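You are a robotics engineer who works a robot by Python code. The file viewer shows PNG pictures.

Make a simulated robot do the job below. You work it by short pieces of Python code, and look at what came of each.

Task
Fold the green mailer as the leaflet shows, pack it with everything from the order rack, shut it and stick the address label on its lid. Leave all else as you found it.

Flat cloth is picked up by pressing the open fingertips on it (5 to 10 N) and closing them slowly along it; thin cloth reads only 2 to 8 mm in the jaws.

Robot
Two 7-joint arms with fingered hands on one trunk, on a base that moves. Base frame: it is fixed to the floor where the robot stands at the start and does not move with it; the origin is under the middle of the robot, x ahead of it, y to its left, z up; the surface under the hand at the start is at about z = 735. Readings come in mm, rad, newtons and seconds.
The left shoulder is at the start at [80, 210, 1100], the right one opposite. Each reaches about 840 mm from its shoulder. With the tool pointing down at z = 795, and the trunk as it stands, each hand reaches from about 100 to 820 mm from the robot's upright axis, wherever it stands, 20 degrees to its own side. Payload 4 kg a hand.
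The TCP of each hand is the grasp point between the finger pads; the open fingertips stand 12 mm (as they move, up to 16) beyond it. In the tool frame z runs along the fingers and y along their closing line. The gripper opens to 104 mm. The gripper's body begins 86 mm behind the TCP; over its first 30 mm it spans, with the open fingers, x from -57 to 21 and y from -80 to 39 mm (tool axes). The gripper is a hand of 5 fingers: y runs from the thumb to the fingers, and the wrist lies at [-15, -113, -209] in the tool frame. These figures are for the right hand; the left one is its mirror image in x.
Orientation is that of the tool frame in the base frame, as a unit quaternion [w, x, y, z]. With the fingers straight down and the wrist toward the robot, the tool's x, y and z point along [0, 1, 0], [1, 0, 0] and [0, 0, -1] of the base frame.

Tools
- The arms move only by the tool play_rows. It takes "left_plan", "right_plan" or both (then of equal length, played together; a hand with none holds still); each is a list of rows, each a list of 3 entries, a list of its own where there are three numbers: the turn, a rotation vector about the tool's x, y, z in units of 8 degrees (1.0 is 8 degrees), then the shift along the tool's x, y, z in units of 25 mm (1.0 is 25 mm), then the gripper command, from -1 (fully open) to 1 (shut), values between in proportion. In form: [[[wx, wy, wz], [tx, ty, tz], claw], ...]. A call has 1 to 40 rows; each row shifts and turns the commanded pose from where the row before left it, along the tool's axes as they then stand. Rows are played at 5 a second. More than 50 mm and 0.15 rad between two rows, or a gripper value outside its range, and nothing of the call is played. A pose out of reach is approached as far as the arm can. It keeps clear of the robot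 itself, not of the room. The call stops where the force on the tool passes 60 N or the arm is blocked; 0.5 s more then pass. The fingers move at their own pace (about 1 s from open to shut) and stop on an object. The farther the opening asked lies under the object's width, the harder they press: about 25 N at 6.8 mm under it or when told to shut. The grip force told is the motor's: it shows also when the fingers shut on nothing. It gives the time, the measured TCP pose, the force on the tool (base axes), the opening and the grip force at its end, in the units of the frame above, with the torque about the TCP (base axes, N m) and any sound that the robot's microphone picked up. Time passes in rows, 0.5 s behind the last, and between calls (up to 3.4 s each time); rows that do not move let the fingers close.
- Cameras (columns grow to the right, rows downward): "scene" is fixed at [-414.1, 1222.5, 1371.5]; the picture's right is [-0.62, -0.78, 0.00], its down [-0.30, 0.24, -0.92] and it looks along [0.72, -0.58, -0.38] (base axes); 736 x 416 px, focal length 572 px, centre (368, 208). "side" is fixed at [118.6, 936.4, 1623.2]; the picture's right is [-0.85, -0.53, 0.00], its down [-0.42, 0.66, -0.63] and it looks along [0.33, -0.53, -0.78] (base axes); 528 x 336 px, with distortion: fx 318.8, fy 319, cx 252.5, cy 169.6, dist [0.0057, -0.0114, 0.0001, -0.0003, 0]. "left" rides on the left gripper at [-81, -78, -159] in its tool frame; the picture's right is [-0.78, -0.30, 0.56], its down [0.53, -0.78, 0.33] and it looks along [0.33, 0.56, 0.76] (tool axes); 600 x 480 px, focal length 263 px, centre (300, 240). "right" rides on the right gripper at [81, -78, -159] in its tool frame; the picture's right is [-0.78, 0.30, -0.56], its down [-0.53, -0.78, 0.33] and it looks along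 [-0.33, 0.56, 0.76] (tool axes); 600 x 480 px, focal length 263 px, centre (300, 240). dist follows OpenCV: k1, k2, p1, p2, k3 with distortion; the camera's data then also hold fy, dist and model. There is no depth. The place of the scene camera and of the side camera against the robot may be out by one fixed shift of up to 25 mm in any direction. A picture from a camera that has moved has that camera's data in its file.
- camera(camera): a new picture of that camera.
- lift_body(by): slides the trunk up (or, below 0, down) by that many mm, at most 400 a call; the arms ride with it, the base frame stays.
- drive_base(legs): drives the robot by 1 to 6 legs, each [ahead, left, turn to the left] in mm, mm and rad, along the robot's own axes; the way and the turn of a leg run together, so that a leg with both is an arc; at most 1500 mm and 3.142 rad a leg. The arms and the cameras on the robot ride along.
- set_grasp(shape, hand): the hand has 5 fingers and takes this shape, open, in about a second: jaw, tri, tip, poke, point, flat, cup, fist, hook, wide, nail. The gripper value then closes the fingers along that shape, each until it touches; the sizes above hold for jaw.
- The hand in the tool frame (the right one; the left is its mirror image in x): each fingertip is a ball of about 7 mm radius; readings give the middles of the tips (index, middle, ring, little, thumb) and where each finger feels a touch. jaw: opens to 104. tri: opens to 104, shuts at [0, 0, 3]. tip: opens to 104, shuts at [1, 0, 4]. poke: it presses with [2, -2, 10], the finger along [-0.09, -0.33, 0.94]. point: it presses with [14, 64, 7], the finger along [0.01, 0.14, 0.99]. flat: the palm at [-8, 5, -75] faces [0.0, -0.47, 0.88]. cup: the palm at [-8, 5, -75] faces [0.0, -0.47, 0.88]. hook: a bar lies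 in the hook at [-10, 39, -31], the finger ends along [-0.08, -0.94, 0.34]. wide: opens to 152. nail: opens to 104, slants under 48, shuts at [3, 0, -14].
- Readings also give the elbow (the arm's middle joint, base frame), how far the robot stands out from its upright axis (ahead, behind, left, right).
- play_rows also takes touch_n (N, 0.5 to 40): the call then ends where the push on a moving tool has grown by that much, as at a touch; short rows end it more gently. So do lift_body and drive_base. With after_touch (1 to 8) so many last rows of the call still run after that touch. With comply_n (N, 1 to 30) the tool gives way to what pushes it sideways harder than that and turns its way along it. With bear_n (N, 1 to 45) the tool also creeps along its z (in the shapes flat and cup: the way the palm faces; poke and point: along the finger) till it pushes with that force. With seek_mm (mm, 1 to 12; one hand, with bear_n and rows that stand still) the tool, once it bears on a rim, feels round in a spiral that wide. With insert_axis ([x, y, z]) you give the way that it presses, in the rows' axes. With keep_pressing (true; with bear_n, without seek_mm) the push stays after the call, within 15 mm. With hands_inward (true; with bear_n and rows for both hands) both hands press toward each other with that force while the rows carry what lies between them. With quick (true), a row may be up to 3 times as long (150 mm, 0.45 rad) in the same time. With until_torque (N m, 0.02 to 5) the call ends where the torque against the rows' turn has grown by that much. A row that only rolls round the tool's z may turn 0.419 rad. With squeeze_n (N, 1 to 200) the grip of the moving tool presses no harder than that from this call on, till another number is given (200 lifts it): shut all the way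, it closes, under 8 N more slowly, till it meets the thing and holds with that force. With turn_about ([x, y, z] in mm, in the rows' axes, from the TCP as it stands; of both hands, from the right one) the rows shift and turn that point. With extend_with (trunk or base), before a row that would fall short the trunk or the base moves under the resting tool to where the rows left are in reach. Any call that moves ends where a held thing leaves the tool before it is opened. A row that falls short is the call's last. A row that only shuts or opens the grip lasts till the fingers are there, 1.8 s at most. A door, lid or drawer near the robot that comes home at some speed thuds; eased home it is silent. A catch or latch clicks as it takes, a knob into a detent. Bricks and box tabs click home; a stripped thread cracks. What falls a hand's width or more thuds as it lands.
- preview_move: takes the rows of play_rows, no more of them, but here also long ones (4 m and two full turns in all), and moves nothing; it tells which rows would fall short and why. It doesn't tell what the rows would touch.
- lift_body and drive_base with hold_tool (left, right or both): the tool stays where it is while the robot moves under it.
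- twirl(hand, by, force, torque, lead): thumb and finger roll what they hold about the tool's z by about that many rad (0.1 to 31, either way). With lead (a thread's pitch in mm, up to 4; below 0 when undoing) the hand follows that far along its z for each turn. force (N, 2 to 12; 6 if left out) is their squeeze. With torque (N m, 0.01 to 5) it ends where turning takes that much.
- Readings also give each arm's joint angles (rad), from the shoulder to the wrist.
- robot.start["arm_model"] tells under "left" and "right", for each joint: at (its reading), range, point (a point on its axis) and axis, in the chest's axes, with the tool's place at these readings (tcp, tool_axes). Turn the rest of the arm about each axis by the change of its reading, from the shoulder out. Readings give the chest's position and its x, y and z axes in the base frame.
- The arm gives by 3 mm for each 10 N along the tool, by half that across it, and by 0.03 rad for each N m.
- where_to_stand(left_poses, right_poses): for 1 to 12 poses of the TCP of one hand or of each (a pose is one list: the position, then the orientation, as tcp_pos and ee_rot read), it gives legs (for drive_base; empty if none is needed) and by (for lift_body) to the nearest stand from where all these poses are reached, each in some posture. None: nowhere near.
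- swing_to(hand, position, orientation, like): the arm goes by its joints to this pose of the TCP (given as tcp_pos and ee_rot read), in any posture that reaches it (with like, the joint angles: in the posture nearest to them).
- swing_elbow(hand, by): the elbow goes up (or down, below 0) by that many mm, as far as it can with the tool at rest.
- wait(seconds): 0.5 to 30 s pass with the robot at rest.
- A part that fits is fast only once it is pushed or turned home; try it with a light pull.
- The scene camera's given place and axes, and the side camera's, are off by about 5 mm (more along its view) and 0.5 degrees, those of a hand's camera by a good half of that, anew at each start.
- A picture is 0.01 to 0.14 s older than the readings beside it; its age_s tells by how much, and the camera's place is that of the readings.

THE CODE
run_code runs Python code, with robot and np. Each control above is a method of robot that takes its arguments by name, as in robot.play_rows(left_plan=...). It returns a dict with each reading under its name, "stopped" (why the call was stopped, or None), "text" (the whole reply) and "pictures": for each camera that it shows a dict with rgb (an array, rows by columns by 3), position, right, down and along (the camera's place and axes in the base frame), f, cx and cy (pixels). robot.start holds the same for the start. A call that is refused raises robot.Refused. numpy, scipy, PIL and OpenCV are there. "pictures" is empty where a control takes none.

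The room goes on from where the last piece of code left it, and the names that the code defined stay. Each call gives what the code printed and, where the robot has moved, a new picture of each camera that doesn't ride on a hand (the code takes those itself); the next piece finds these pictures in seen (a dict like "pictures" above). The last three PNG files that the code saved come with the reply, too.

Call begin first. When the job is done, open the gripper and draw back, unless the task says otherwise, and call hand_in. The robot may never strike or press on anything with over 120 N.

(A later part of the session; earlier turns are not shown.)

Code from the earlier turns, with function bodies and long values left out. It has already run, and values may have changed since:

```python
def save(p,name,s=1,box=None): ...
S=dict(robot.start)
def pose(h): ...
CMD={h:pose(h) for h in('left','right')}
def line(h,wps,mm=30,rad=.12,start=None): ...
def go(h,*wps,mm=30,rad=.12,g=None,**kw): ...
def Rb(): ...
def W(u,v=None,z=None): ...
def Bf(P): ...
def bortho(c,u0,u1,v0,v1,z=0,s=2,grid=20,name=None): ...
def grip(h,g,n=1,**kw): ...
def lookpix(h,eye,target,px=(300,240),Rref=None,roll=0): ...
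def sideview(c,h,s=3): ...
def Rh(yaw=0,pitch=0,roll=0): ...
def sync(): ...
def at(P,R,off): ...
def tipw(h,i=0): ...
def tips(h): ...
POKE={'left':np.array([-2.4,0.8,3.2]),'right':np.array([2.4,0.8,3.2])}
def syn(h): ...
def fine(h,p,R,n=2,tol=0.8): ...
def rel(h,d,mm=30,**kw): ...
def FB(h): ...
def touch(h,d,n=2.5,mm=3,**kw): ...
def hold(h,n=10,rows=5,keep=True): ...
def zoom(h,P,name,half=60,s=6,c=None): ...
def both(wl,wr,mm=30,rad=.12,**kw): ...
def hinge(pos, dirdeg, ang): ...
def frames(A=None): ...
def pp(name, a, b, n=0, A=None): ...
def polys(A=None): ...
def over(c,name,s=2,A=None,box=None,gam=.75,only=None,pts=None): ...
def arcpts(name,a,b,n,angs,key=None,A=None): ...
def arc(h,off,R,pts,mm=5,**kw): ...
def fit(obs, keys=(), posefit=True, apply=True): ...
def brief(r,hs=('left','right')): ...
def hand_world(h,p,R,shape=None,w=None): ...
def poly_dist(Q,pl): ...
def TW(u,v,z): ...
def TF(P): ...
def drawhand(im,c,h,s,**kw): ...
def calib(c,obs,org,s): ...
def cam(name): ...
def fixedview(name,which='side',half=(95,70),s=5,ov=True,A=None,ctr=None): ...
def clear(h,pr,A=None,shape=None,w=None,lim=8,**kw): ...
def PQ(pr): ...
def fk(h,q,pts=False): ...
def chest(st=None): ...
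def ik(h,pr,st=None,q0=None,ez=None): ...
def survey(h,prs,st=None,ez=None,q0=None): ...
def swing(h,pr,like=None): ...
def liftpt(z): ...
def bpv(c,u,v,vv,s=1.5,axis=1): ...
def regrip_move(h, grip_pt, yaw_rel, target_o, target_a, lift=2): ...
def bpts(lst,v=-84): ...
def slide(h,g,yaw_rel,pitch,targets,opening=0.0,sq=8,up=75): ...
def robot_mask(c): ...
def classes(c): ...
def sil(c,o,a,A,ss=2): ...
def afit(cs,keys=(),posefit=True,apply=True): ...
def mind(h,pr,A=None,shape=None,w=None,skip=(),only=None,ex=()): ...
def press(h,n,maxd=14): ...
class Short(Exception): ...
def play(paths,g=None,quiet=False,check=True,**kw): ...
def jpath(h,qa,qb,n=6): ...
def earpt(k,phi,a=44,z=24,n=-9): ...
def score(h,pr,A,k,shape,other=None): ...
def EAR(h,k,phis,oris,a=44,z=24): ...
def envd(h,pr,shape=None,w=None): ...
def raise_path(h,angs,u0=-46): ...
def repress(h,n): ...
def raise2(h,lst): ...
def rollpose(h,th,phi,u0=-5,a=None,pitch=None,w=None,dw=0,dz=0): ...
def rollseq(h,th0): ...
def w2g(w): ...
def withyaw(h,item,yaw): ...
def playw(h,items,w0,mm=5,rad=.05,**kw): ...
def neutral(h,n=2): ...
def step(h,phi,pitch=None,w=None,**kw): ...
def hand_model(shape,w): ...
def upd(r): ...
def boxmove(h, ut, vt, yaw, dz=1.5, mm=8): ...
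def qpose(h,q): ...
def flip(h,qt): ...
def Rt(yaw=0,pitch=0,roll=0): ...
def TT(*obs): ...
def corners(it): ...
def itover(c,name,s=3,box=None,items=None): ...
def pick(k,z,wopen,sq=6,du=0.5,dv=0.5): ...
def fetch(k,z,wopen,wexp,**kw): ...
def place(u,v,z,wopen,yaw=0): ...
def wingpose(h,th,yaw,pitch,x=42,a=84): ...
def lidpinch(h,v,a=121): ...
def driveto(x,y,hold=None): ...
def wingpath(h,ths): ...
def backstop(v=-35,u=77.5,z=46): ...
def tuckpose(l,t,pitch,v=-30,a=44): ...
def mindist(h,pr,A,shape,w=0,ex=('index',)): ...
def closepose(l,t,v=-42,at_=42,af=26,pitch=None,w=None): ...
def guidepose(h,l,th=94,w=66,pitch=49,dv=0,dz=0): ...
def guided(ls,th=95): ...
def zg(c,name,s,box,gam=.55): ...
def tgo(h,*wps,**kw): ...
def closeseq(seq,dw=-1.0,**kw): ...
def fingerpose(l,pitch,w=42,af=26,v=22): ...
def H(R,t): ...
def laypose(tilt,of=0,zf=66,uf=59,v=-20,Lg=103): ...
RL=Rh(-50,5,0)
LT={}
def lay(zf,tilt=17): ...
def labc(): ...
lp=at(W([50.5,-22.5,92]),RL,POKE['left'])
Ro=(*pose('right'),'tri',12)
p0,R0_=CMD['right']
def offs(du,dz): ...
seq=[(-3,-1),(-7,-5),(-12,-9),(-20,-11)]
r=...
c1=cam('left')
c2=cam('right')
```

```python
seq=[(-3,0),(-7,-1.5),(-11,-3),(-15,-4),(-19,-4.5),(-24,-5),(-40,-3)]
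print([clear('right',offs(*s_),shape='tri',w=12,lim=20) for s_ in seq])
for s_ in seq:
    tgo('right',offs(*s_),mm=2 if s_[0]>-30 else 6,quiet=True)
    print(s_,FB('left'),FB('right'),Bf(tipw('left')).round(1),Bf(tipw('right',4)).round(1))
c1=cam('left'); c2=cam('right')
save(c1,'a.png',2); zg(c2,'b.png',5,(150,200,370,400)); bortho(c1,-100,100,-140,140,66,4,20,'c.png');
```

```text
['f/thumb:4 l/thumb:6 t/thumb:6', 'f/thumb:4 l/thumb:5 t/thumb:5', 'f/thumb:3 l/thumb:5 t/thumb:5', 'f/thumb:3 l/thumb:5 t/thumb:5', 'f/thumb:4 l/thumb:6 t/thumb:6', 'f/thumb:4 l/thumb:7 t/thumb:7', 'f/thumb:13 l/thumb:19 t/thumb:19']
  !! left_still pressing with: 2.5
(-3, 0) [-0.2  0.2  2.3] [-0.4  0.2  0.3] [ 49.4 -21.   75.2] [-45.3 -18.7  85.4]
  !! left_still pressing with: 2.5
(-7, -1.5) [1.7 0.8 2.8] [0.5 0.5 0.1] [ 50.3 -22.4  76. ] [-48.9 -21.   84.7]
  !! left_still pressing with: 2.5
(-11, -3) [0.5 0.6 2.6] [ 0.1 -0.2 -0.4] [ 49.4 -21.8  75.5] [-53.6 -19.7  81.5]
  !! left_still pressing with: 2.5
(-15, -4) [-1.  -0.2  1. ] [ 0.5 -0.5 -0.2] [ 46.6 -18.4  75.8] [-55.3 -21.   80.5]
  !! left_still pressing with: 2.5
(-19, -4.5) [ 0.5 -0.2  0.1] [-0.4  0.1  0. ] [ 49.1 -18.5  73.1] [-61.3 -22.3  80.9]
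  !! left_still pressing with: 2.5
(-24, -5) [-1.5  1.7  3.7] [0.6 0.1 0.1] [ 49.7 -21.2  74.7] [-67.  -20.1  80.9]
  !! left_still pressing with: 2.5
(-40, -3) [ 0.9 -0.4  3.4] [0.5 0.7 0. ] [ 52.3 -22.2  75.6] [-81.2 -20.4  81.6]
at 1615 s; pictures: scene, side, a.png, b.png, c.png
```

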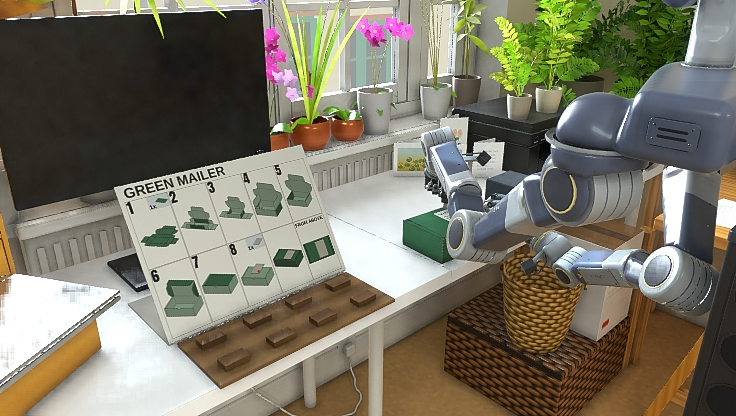

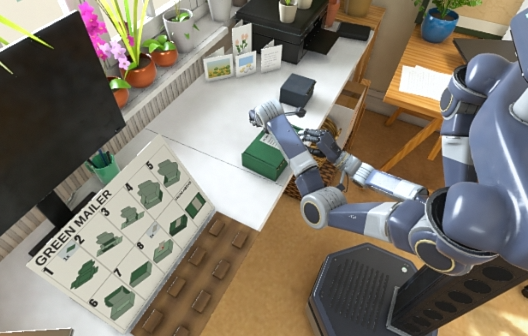

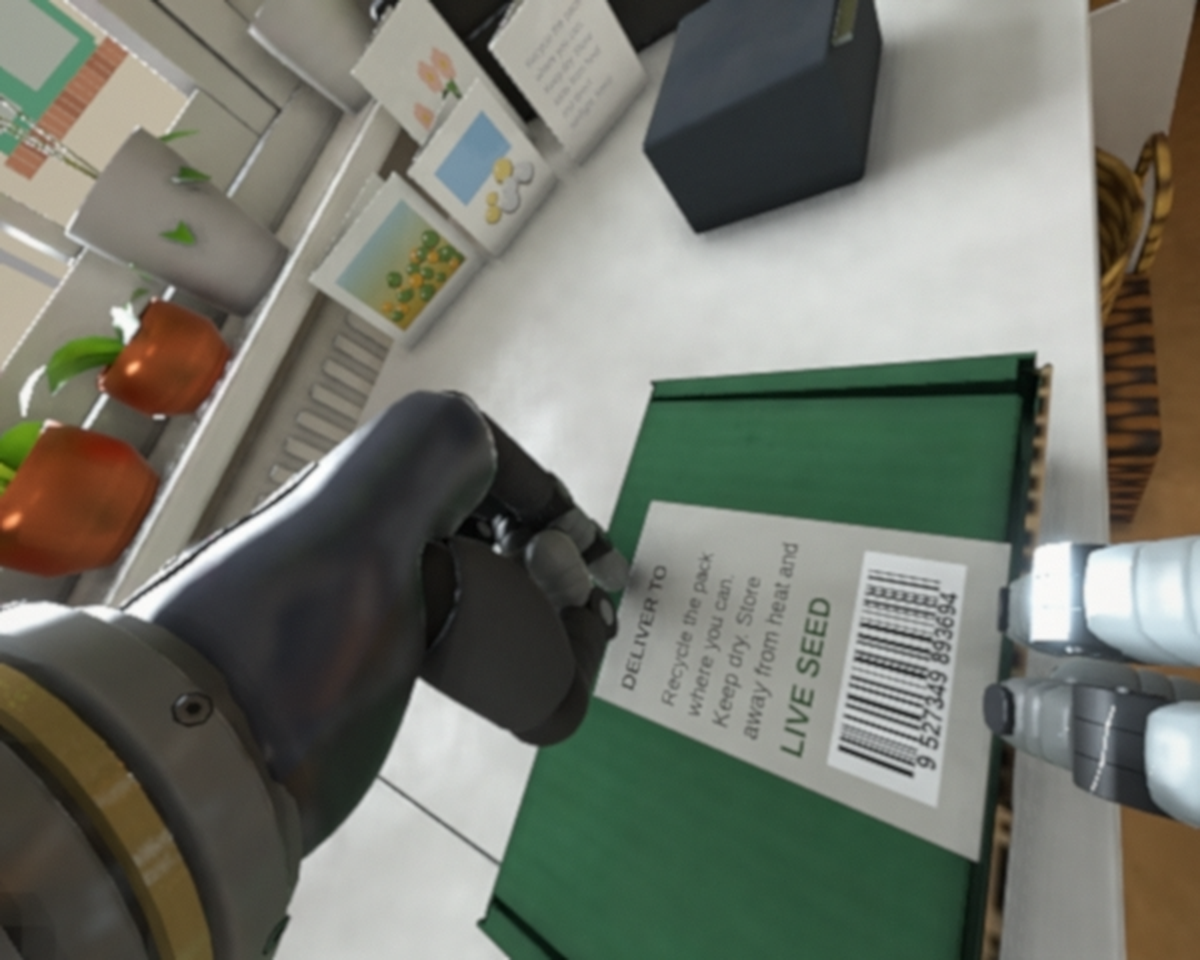

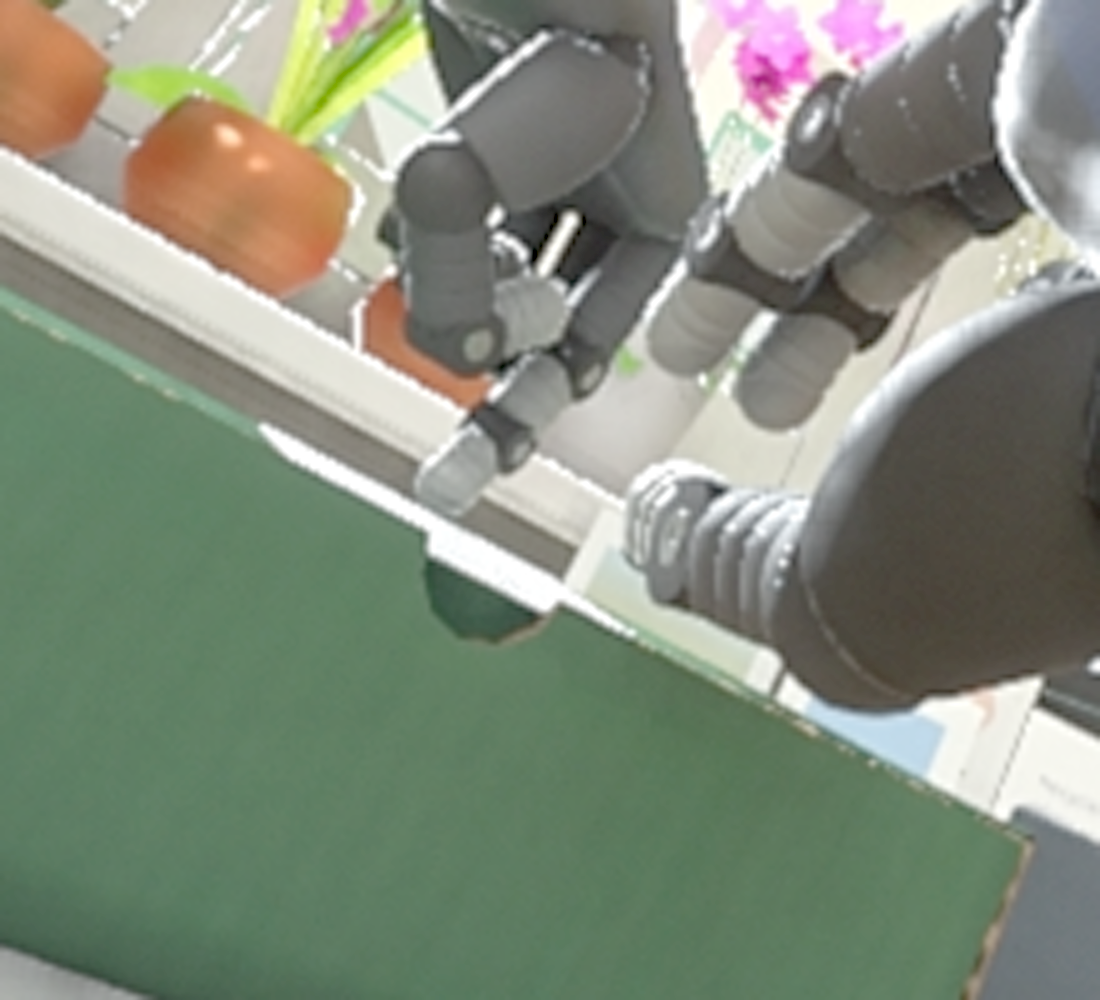

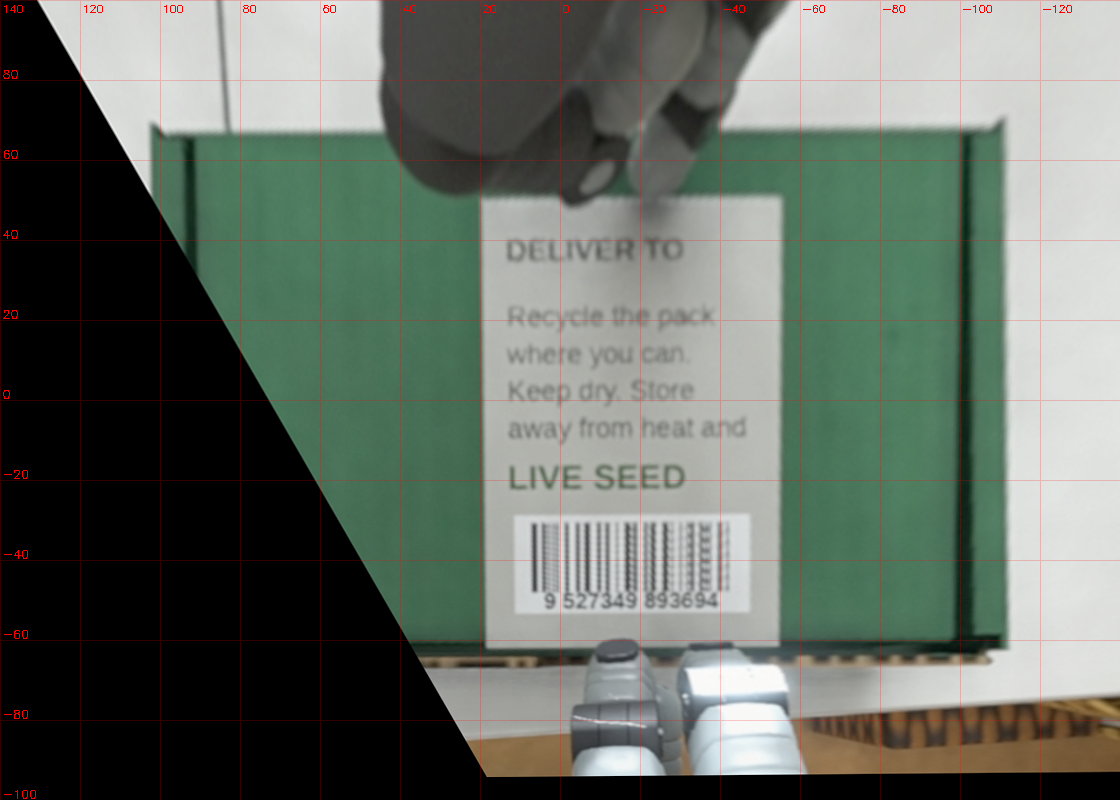

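```python
syn('left'); rel('left',[0,0,10],mm=4,quiet=True)
syn('right'); rel('right',[-30,0,20],mm=10,quiet=True)
go('left',at(W([50,10,110]),RL,POKE['left']),quiet=True)
c1=cam('left')
bortho(c1,-100,100,-140,140,66,4,20,'c.png'); save(c1,'a.png',2)
```

```text
at 1618 s; pictures: scene, side, c.png, a.png
```

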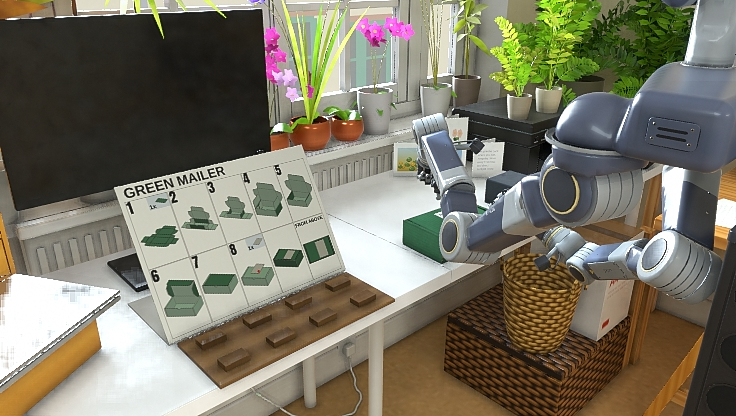

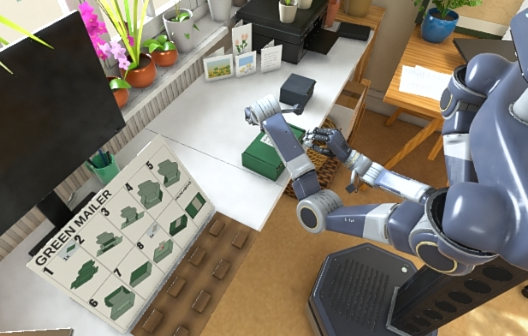

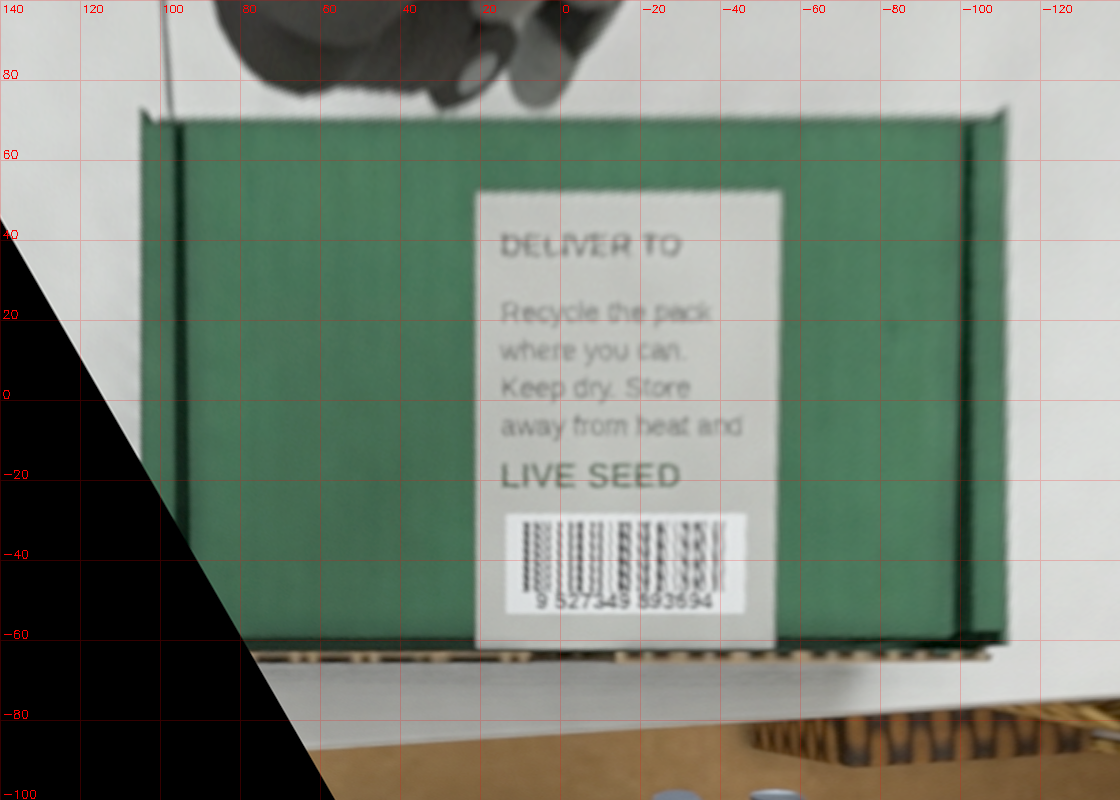

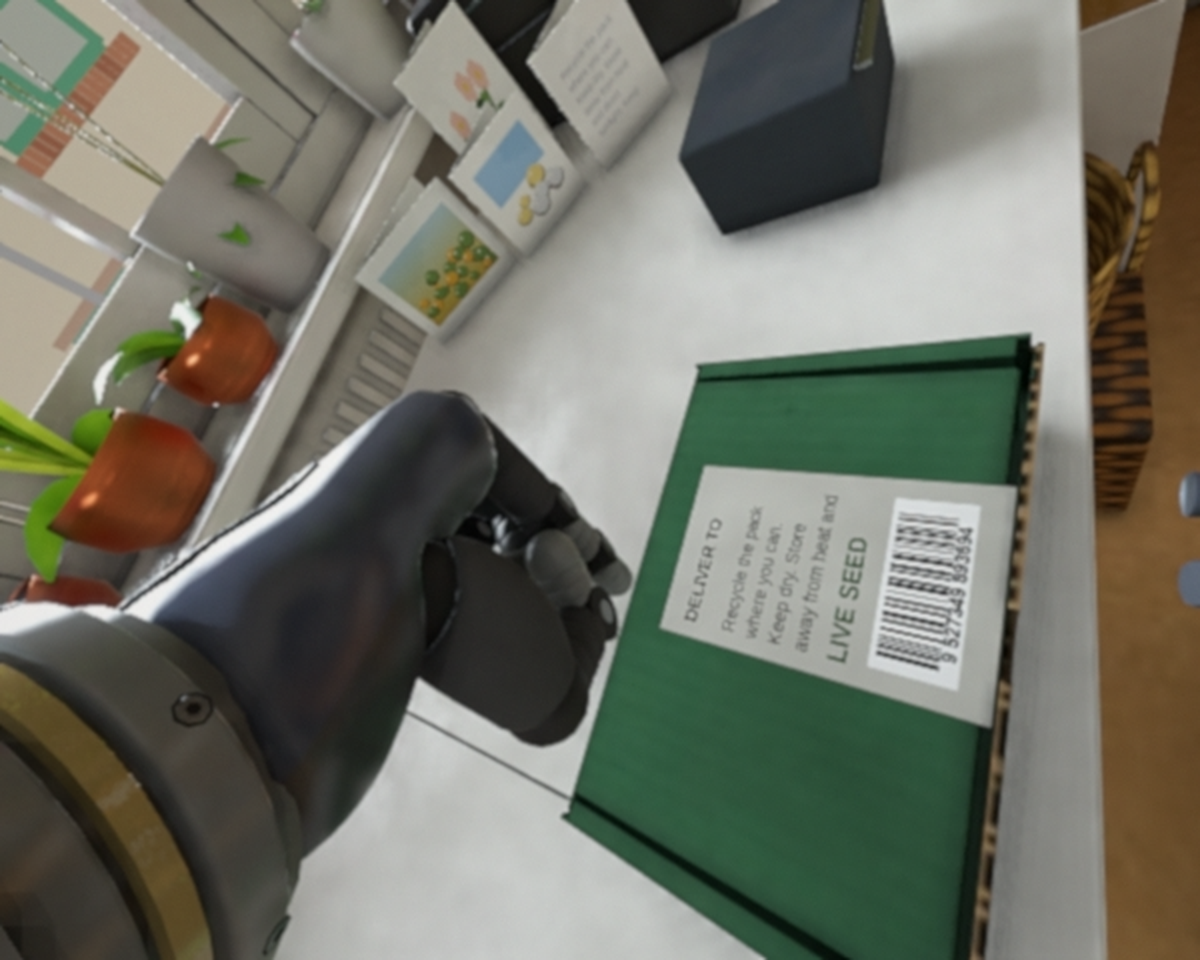

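```python
def feel(h,step=.5,n=16):
    for i in range(n):
        S.pop(h+'_touch',None); rel(h,[0,0,-step],mm=2,quiet=True)
        t=S.get(h+'_touch')
        if t and t[0] is not None: return i
    return None
lp=at(W([-3,-18,80]),RL,POKE['left'])
go('left',at(W([-3,-18,95]),RL,POKE['left']),lp,mm=10,quiet=True); fine('left',*lp)
rel('left',[0,0,-2.5],quiet=True)
i=feel('left'); print(i,Bf(tipw('left')).round(1),FB('left'),S.get('left_touch'))
c0=cam('left')
rel('left',[4,-3,0],mm=1.5,quiet=True); print(Bf(tipw('left')).round(1),FB('left'),S.get('left_touch'))
c1=cam('left')
a=bortho(c0,-100,100,-140,60,66,3,20,'a.png'); b=bortho(c1,-100,100,-140,60,66,3,20,'b.png')
```

```text
7 [ -4.7 -17.6  71.5] [-1.9 -0.2  3. ] [[-5.1, 1.7, 11.0], None, None, None, None]
[ -1.7 -20.5  72.6] [-0.7  1.3  3.6] [[-5.6, 2.9, 11.4], None, None, None, None]
at 1628 s; pictures: scene, side, a.png, b.png
```

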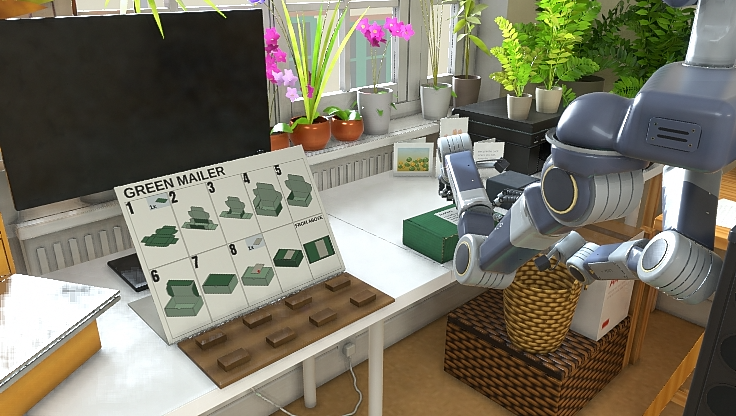

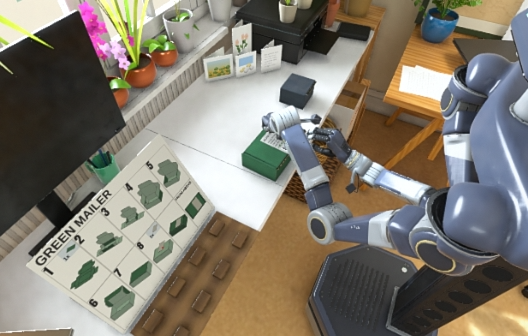

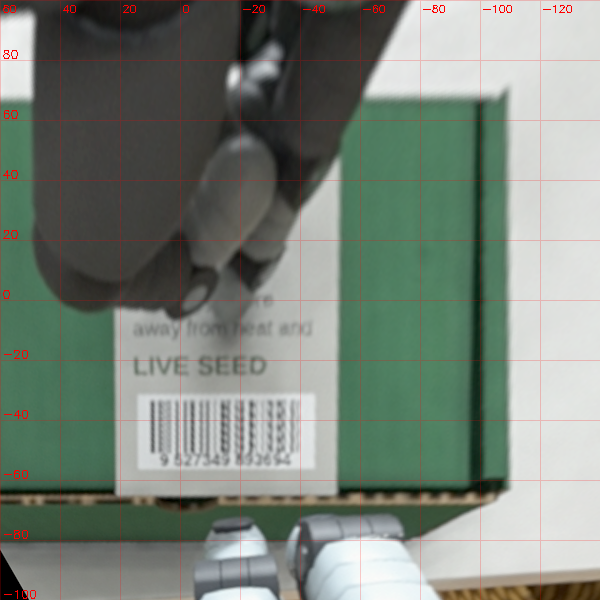

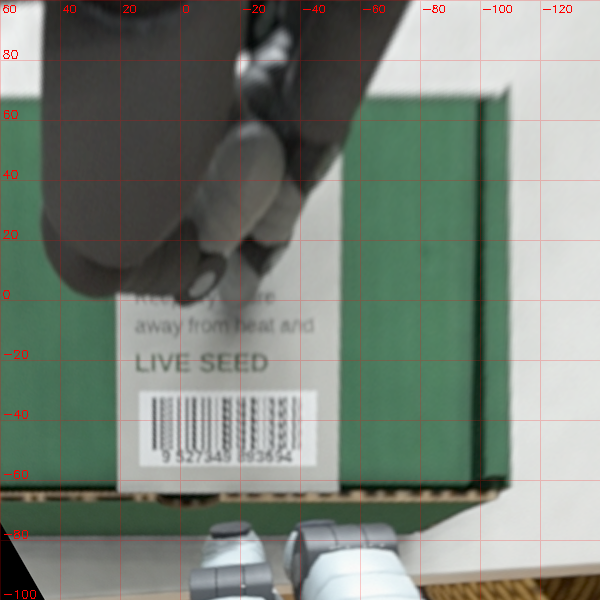

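```python
syn('left')
r=play({'left':[CMD['left']]*4},quiet=True,bear_n=1); syn('left'); print(FB('left'),Bf(tipw('left')).round(1))
c0=cam('left')
p,R=CMD['left']; d=Rb()@np.array([8,-6,0.])
r=play({'left':[(p+d*k/10,R) for k in range(1,11)]+[(p+d,R)]*2},quiet=True,bear_n=1); syn('left'); print(FB('left'),Bf(tipw('left')).round(1),S.get('left_touch'),S['left_mean force'])
c1=cam('left')
a=bortho(c0,-100,100,-140,60,66,3,20,'a.png'); b=bortho(c1,-100,100,-140,60,66,3,20,'b.png')
```

```text
[-0.5  0.   1.1] [  3.1 -24.4  72.1]
[-1.5  1.1  2.9] [  9.2 -28.7  72.7] [[-5.6, 4.7, 11.2], None, None, None, None] [-0.21, 0.49, 1.88]
at 1632 s; pictures: scene, side, a.png, b.png
```

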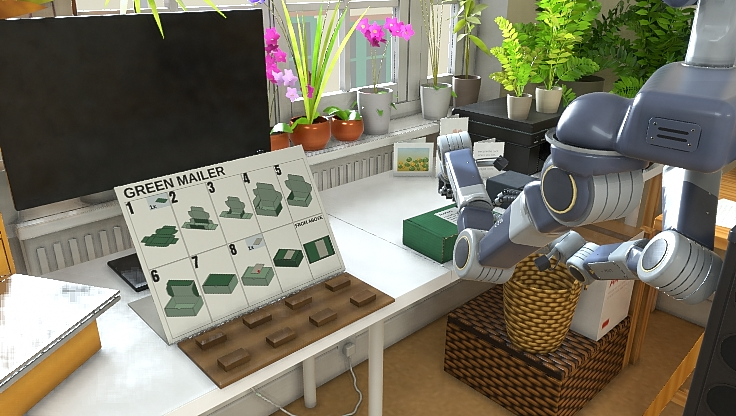

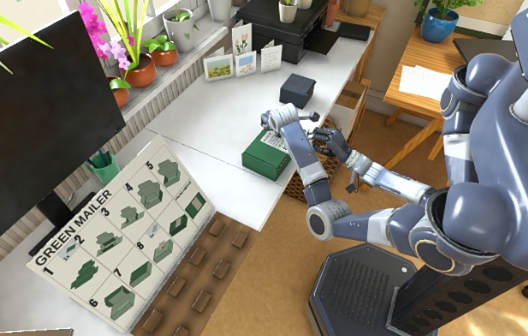

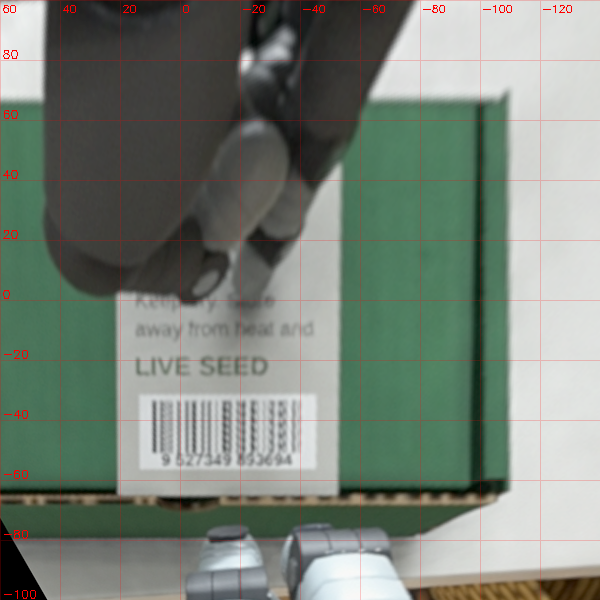

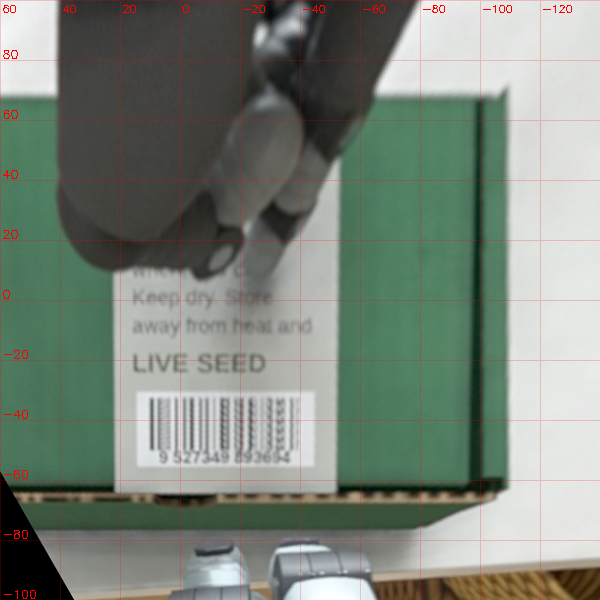

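```python
syn('left'); rel('left',[0,0,8],mm=4,quiet=True)
lp=at(W([-4,31,80]),RL,POKE['left'])
go('left',lp,mm=10,quiet=True); fine('left',*lp)
rel('left',[0,0,-4.5],quiet=True)
i=feel('left'); print(i,Bf(tipw('left')).round(1),FB('left'),S.get('left_touch'))
r=play({'left':[CMD['left']]*3},quiet=True,bear_n=1.5); syn('left'); print(FB('left'),Bf(tipw('left')).round(1))
c0=cam('left')
p,R=CMD['left']; d=Rb()@np.array([0,-13,0.])
r=play({'left':[(p+d*k/13,R) for k in range(1,14)]+[(p+d,R)]*2},quiet=True,bear_n=1.5); syn('left'); print(FB('left'),Bf(tipw('left')).round(1),S.get('left_touch'),S['left_mean force'])
c1=cam('left')
a=bortho(c0,-100,100,-140,60,66,3,20,'a.png'); b=bortho(c1,-100,100,-140,60,66,3,20,'b.png')
```

```text
5 [-2.7 33.3 70.9] [-0.9  0.7 -0.1] [[-4.7, 3.6, 11.3], None, None, None, None]
[0.9 1.5 2.7] [-3.  33.2 72.3]
[1.  1.6 4.2] [ 0.5 16.9 71.6] [[-3.9, 6.4, 11.6], None, None, None, None] [-0.16, 1.15, 3.27]
at 1643 s; pictures: scene, side, a.png, b.png
```

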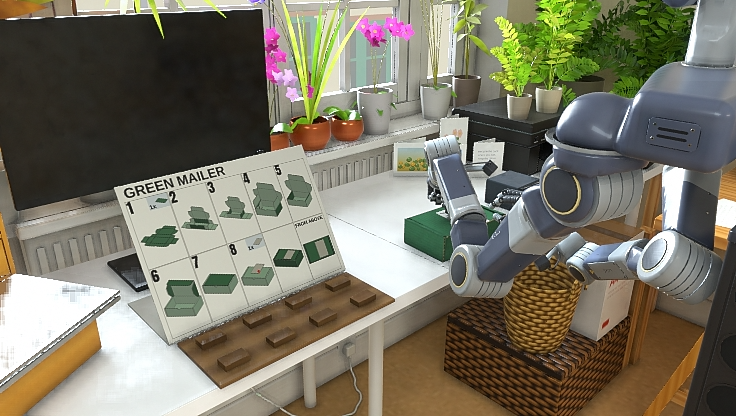

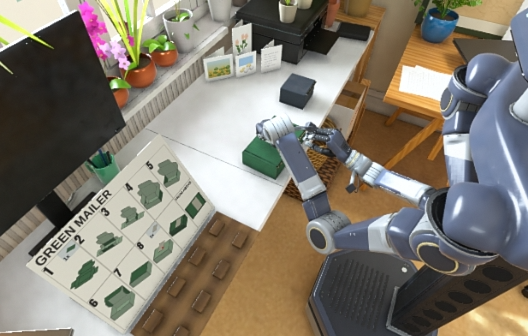

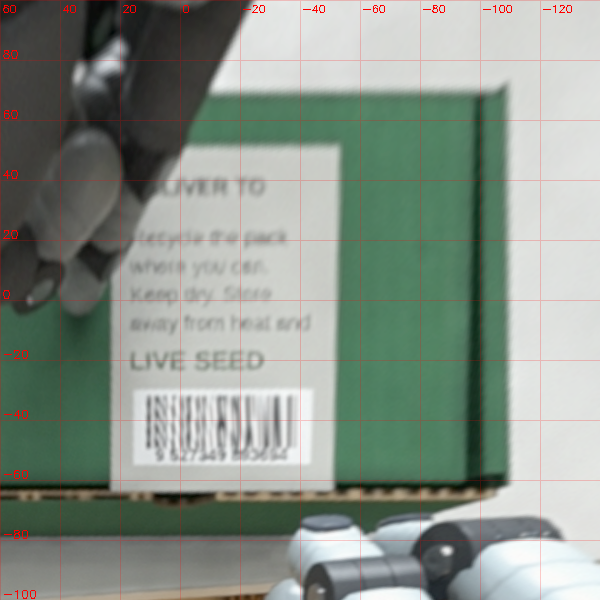

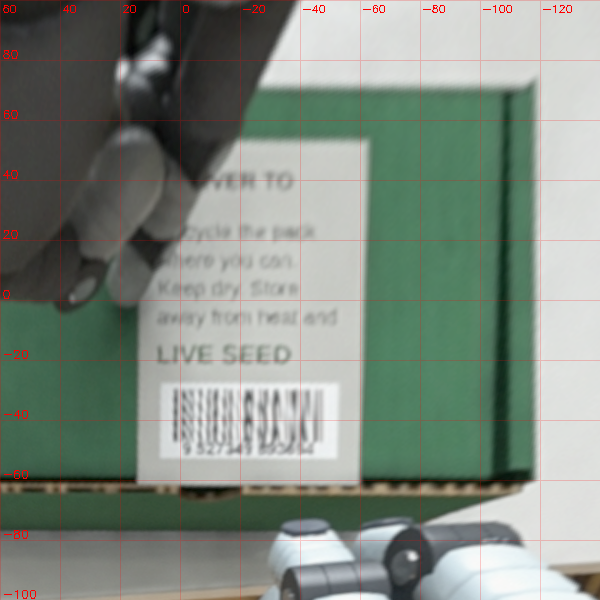

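```python
syn('left'); rel('left',[0,2,10],mm=4,quiet=True)
go('left',at(W([50,5,112]),RL,POKE['left']),quiet=True); fine('left',*at(W([50,5,112]),RL,POKE['left']))
c1=cam('left')
bortho(c1,-100,100,-140,140,66,4,20,'c.png'); c2=cam('right'); zg(c2,'b.png',5,(120,230,340,410))
```

```text
at 1647 s; pictures: scene, side, c.png, b.png
```

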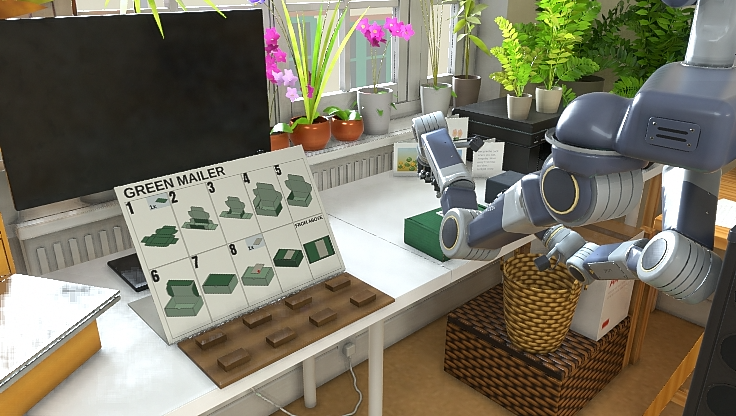

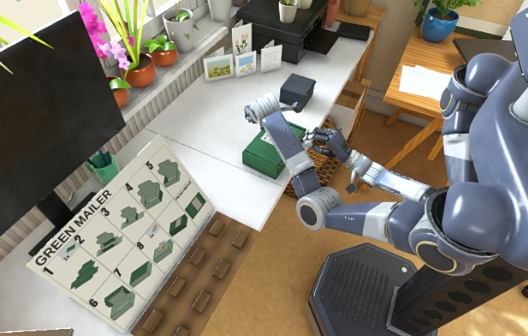

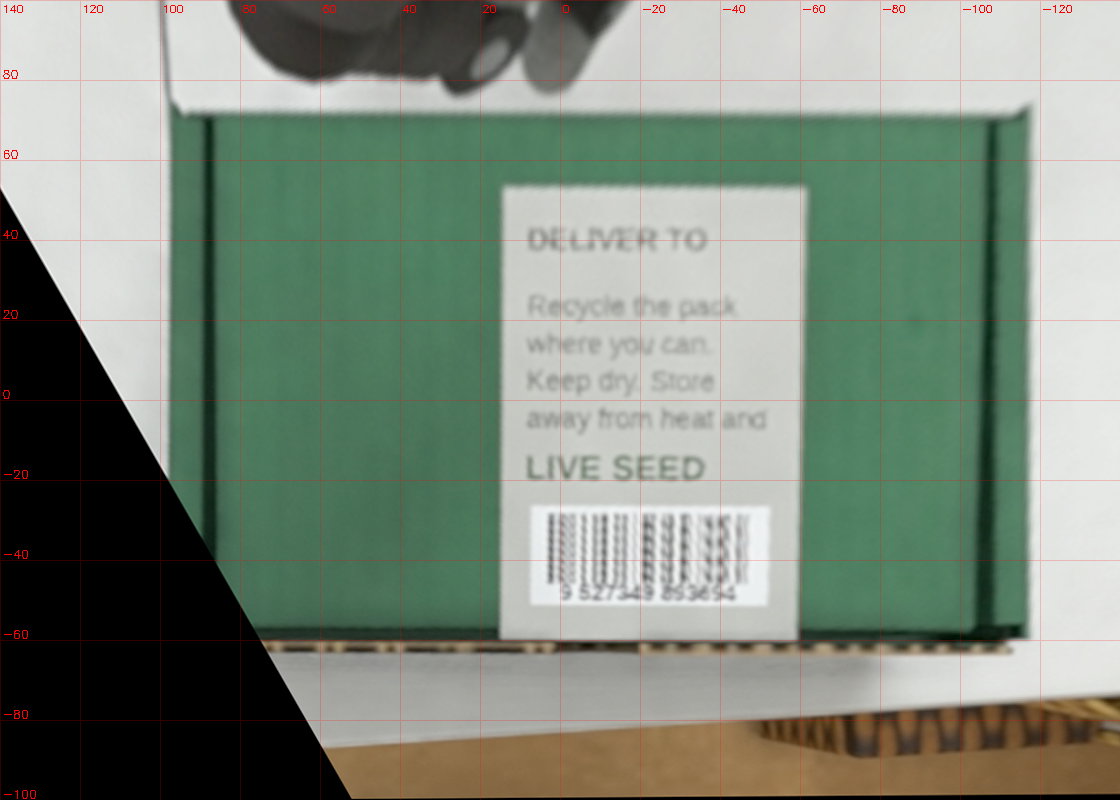

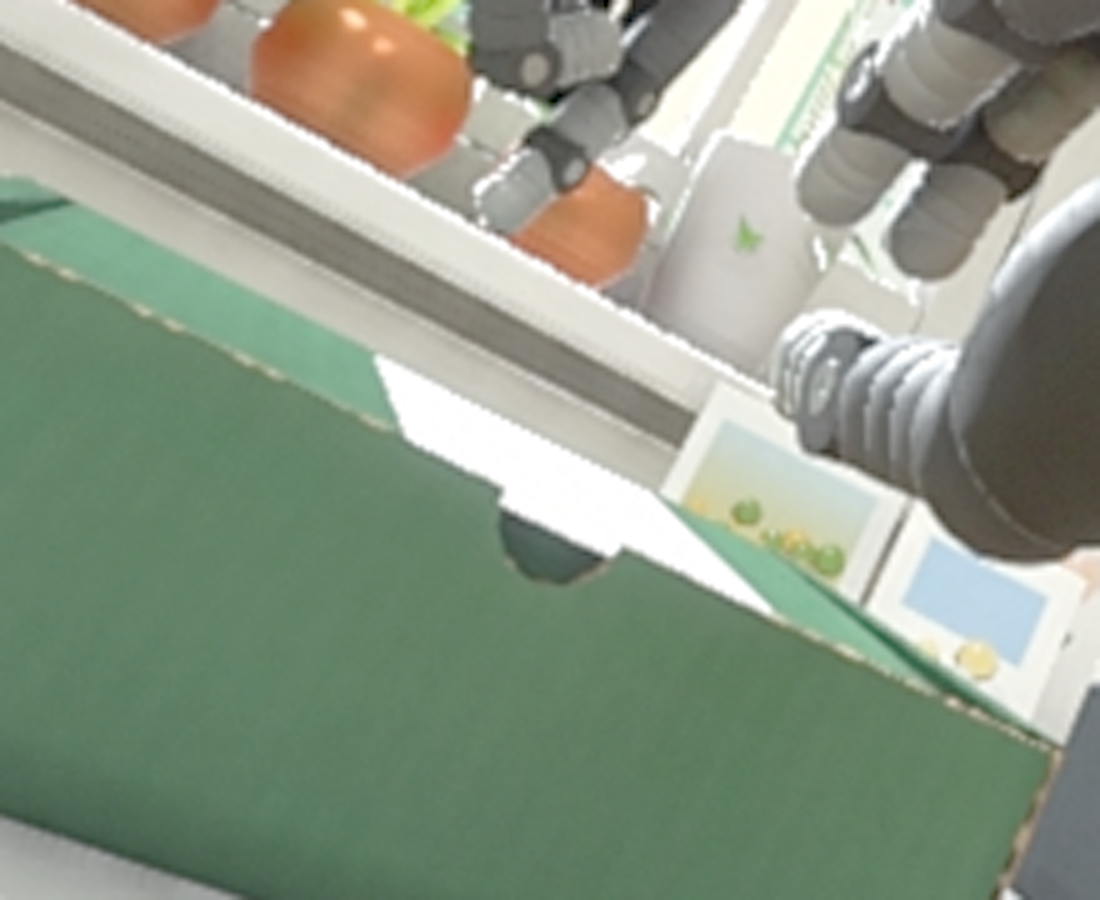

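```python
syn('right')
th=np.array(S['right_fingertips'][4]); print(th)
Rr_=Rh(0,73)
def thp(u,v=-9.3,z=64.5): return at(W([u,v,z]),Rr_,th)
print(clear('right',thp(-80),shape='tri',w=12,lim=15,other=(*pose('left'),'poke',None)))
go('right',thp(-100,-12,75),thp(-78),mm=8,quiet=True); fine('right',*thp(-78)); print(Bf(tipw('right',4)).round(1))
c0=cam('left'); c2=cam('right'); zg(c2,'b.png',6,(190,230,370,380))
bortho(c0,-100,100,-140,60,66,4,20,'a.png');
```

```text
[ -0.2 -13.7   3.2]
f/thumb:4 t/thumb:11 l/thumb:11
[-77.3  -9.9  65. ]
at 1650 s; pictures: scene, side, b.png, a.png
```

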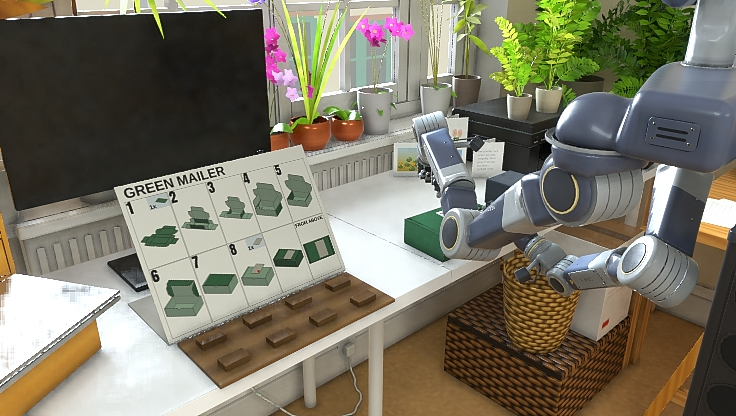

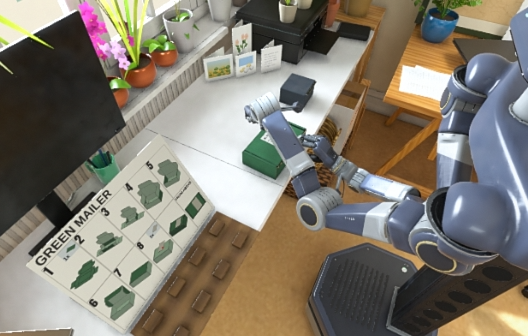

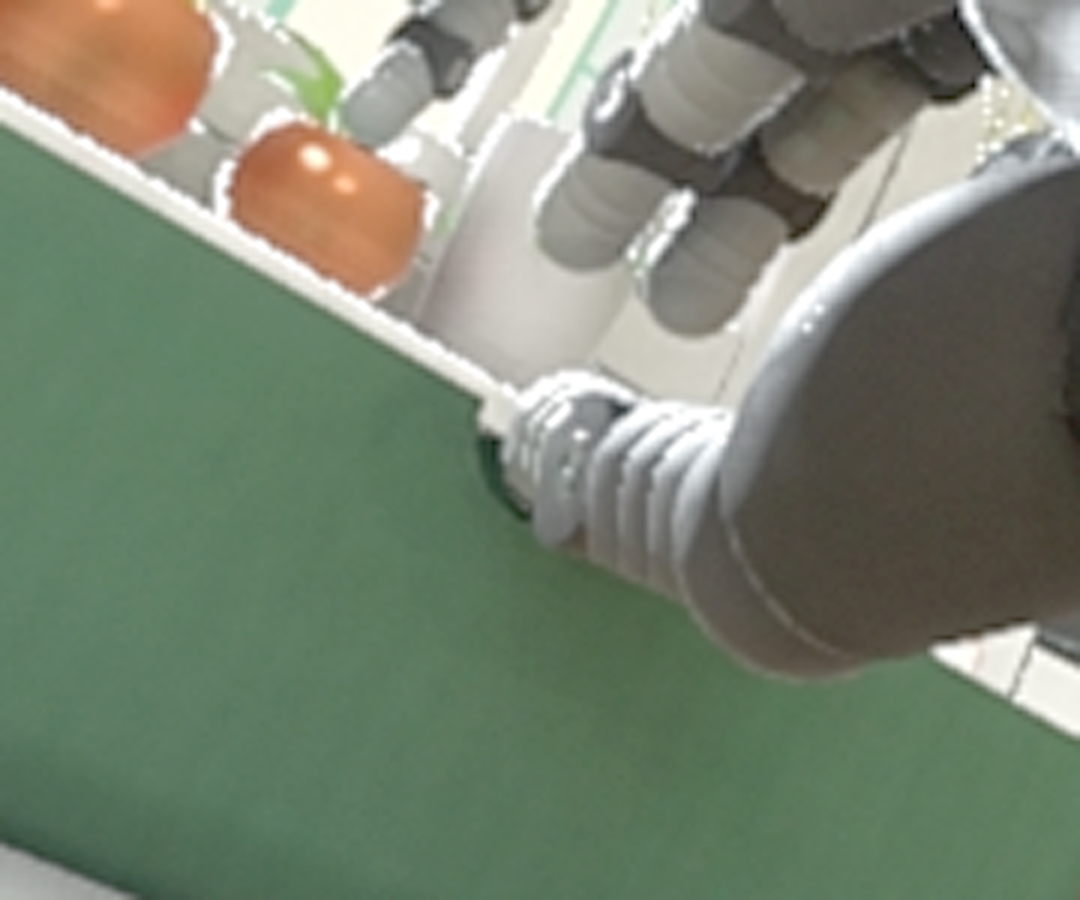

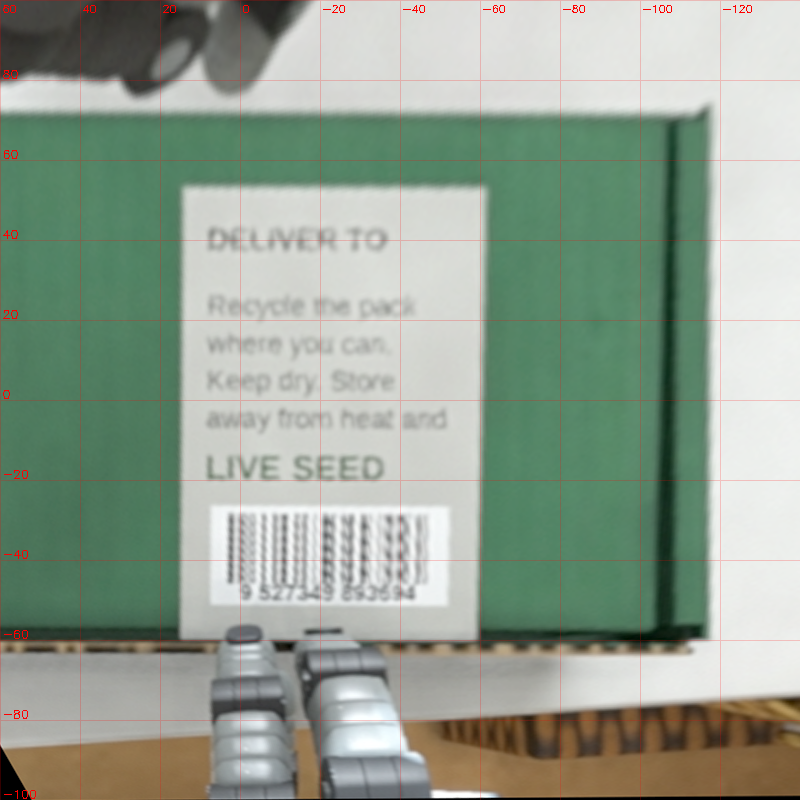

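```python
def edges(c):
    im=bortho(c,-100,100,-140,60,66,4,0,None).astype(float)
    def row(u): return int((100-u)*4)
    def col(v): return int((60-v)*4)
    out=[]
    g=im[...,0]
    for v0,v1 in((-50,-30),(-10,10)):
        pr=g[:,col(v1):col(v0)].mean(1); d=np.diff(pr)
        for u0,u1,sg in((46,64,1),(64,80,-1)):
            a,b=row(u1),row(u0); s_=np.maximum(0,sg*d[a:b])**2; out.append(100-((np.arange(a,b)+1)*s_).sum()/s_.sum()/4)
    return np.round(out,2)
print(edges(c0))
go('right',thp(-70),mm=2,quiet=True)
for u in (-68.5,-67,-65.5,-64,-62.5):
    S.pop('right_touch',None)
    go('right',thp(u),mm=2,quiet=True); c1=cam('left')
    print(u,Bf(tipw('right',4)).round(1),FB('right'),S.get('right_touch'),edges(c1))
bortho(c1,-100,100,-140,60,66,4,20,'a.png'); c2=cam('right'); zg(c2,'b.png',6,(190,230,370,380))
```

```text
[53.31 71.57 53.42 71.72]
-68.5 [-70.7  -9.7  65.7] [-0.4  0.8  0.3] [None, None, None, None, [1.7, -15.1, 10.0]] [54.39 72.73 54.55 72.88]
-67 [-69.8  -8.1  64.5] [-0.6  0.   0.1] [None, None, None, None, [0.9, -13.7, 9.7]] [56.25 74.53 56.39 74.61]
-65.5 [-67.3  -8.   62.1] [-0.9 -0.6  0.6] [None, None, None, None, [2.0, -15.7, 9.1]] [56.89 75.19 57.1  75.26]
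-64 [-65.1  -8.8  62.7] [-0.7 -0.1 -0.4] [None, None, None, None, [0.4, -15.2, 10.1]] [58.81 77.14 59.17 77.3 ]
-62.5 [-64.   -8.1  61.7] [-0.4 -0.4  0.7] [None, None, None, None, [-0.1, -13.0, 10.3]] [60.   78.22 60.32 78.24]
at 1653 s; pictures: scene, side, a.png, b.png
```

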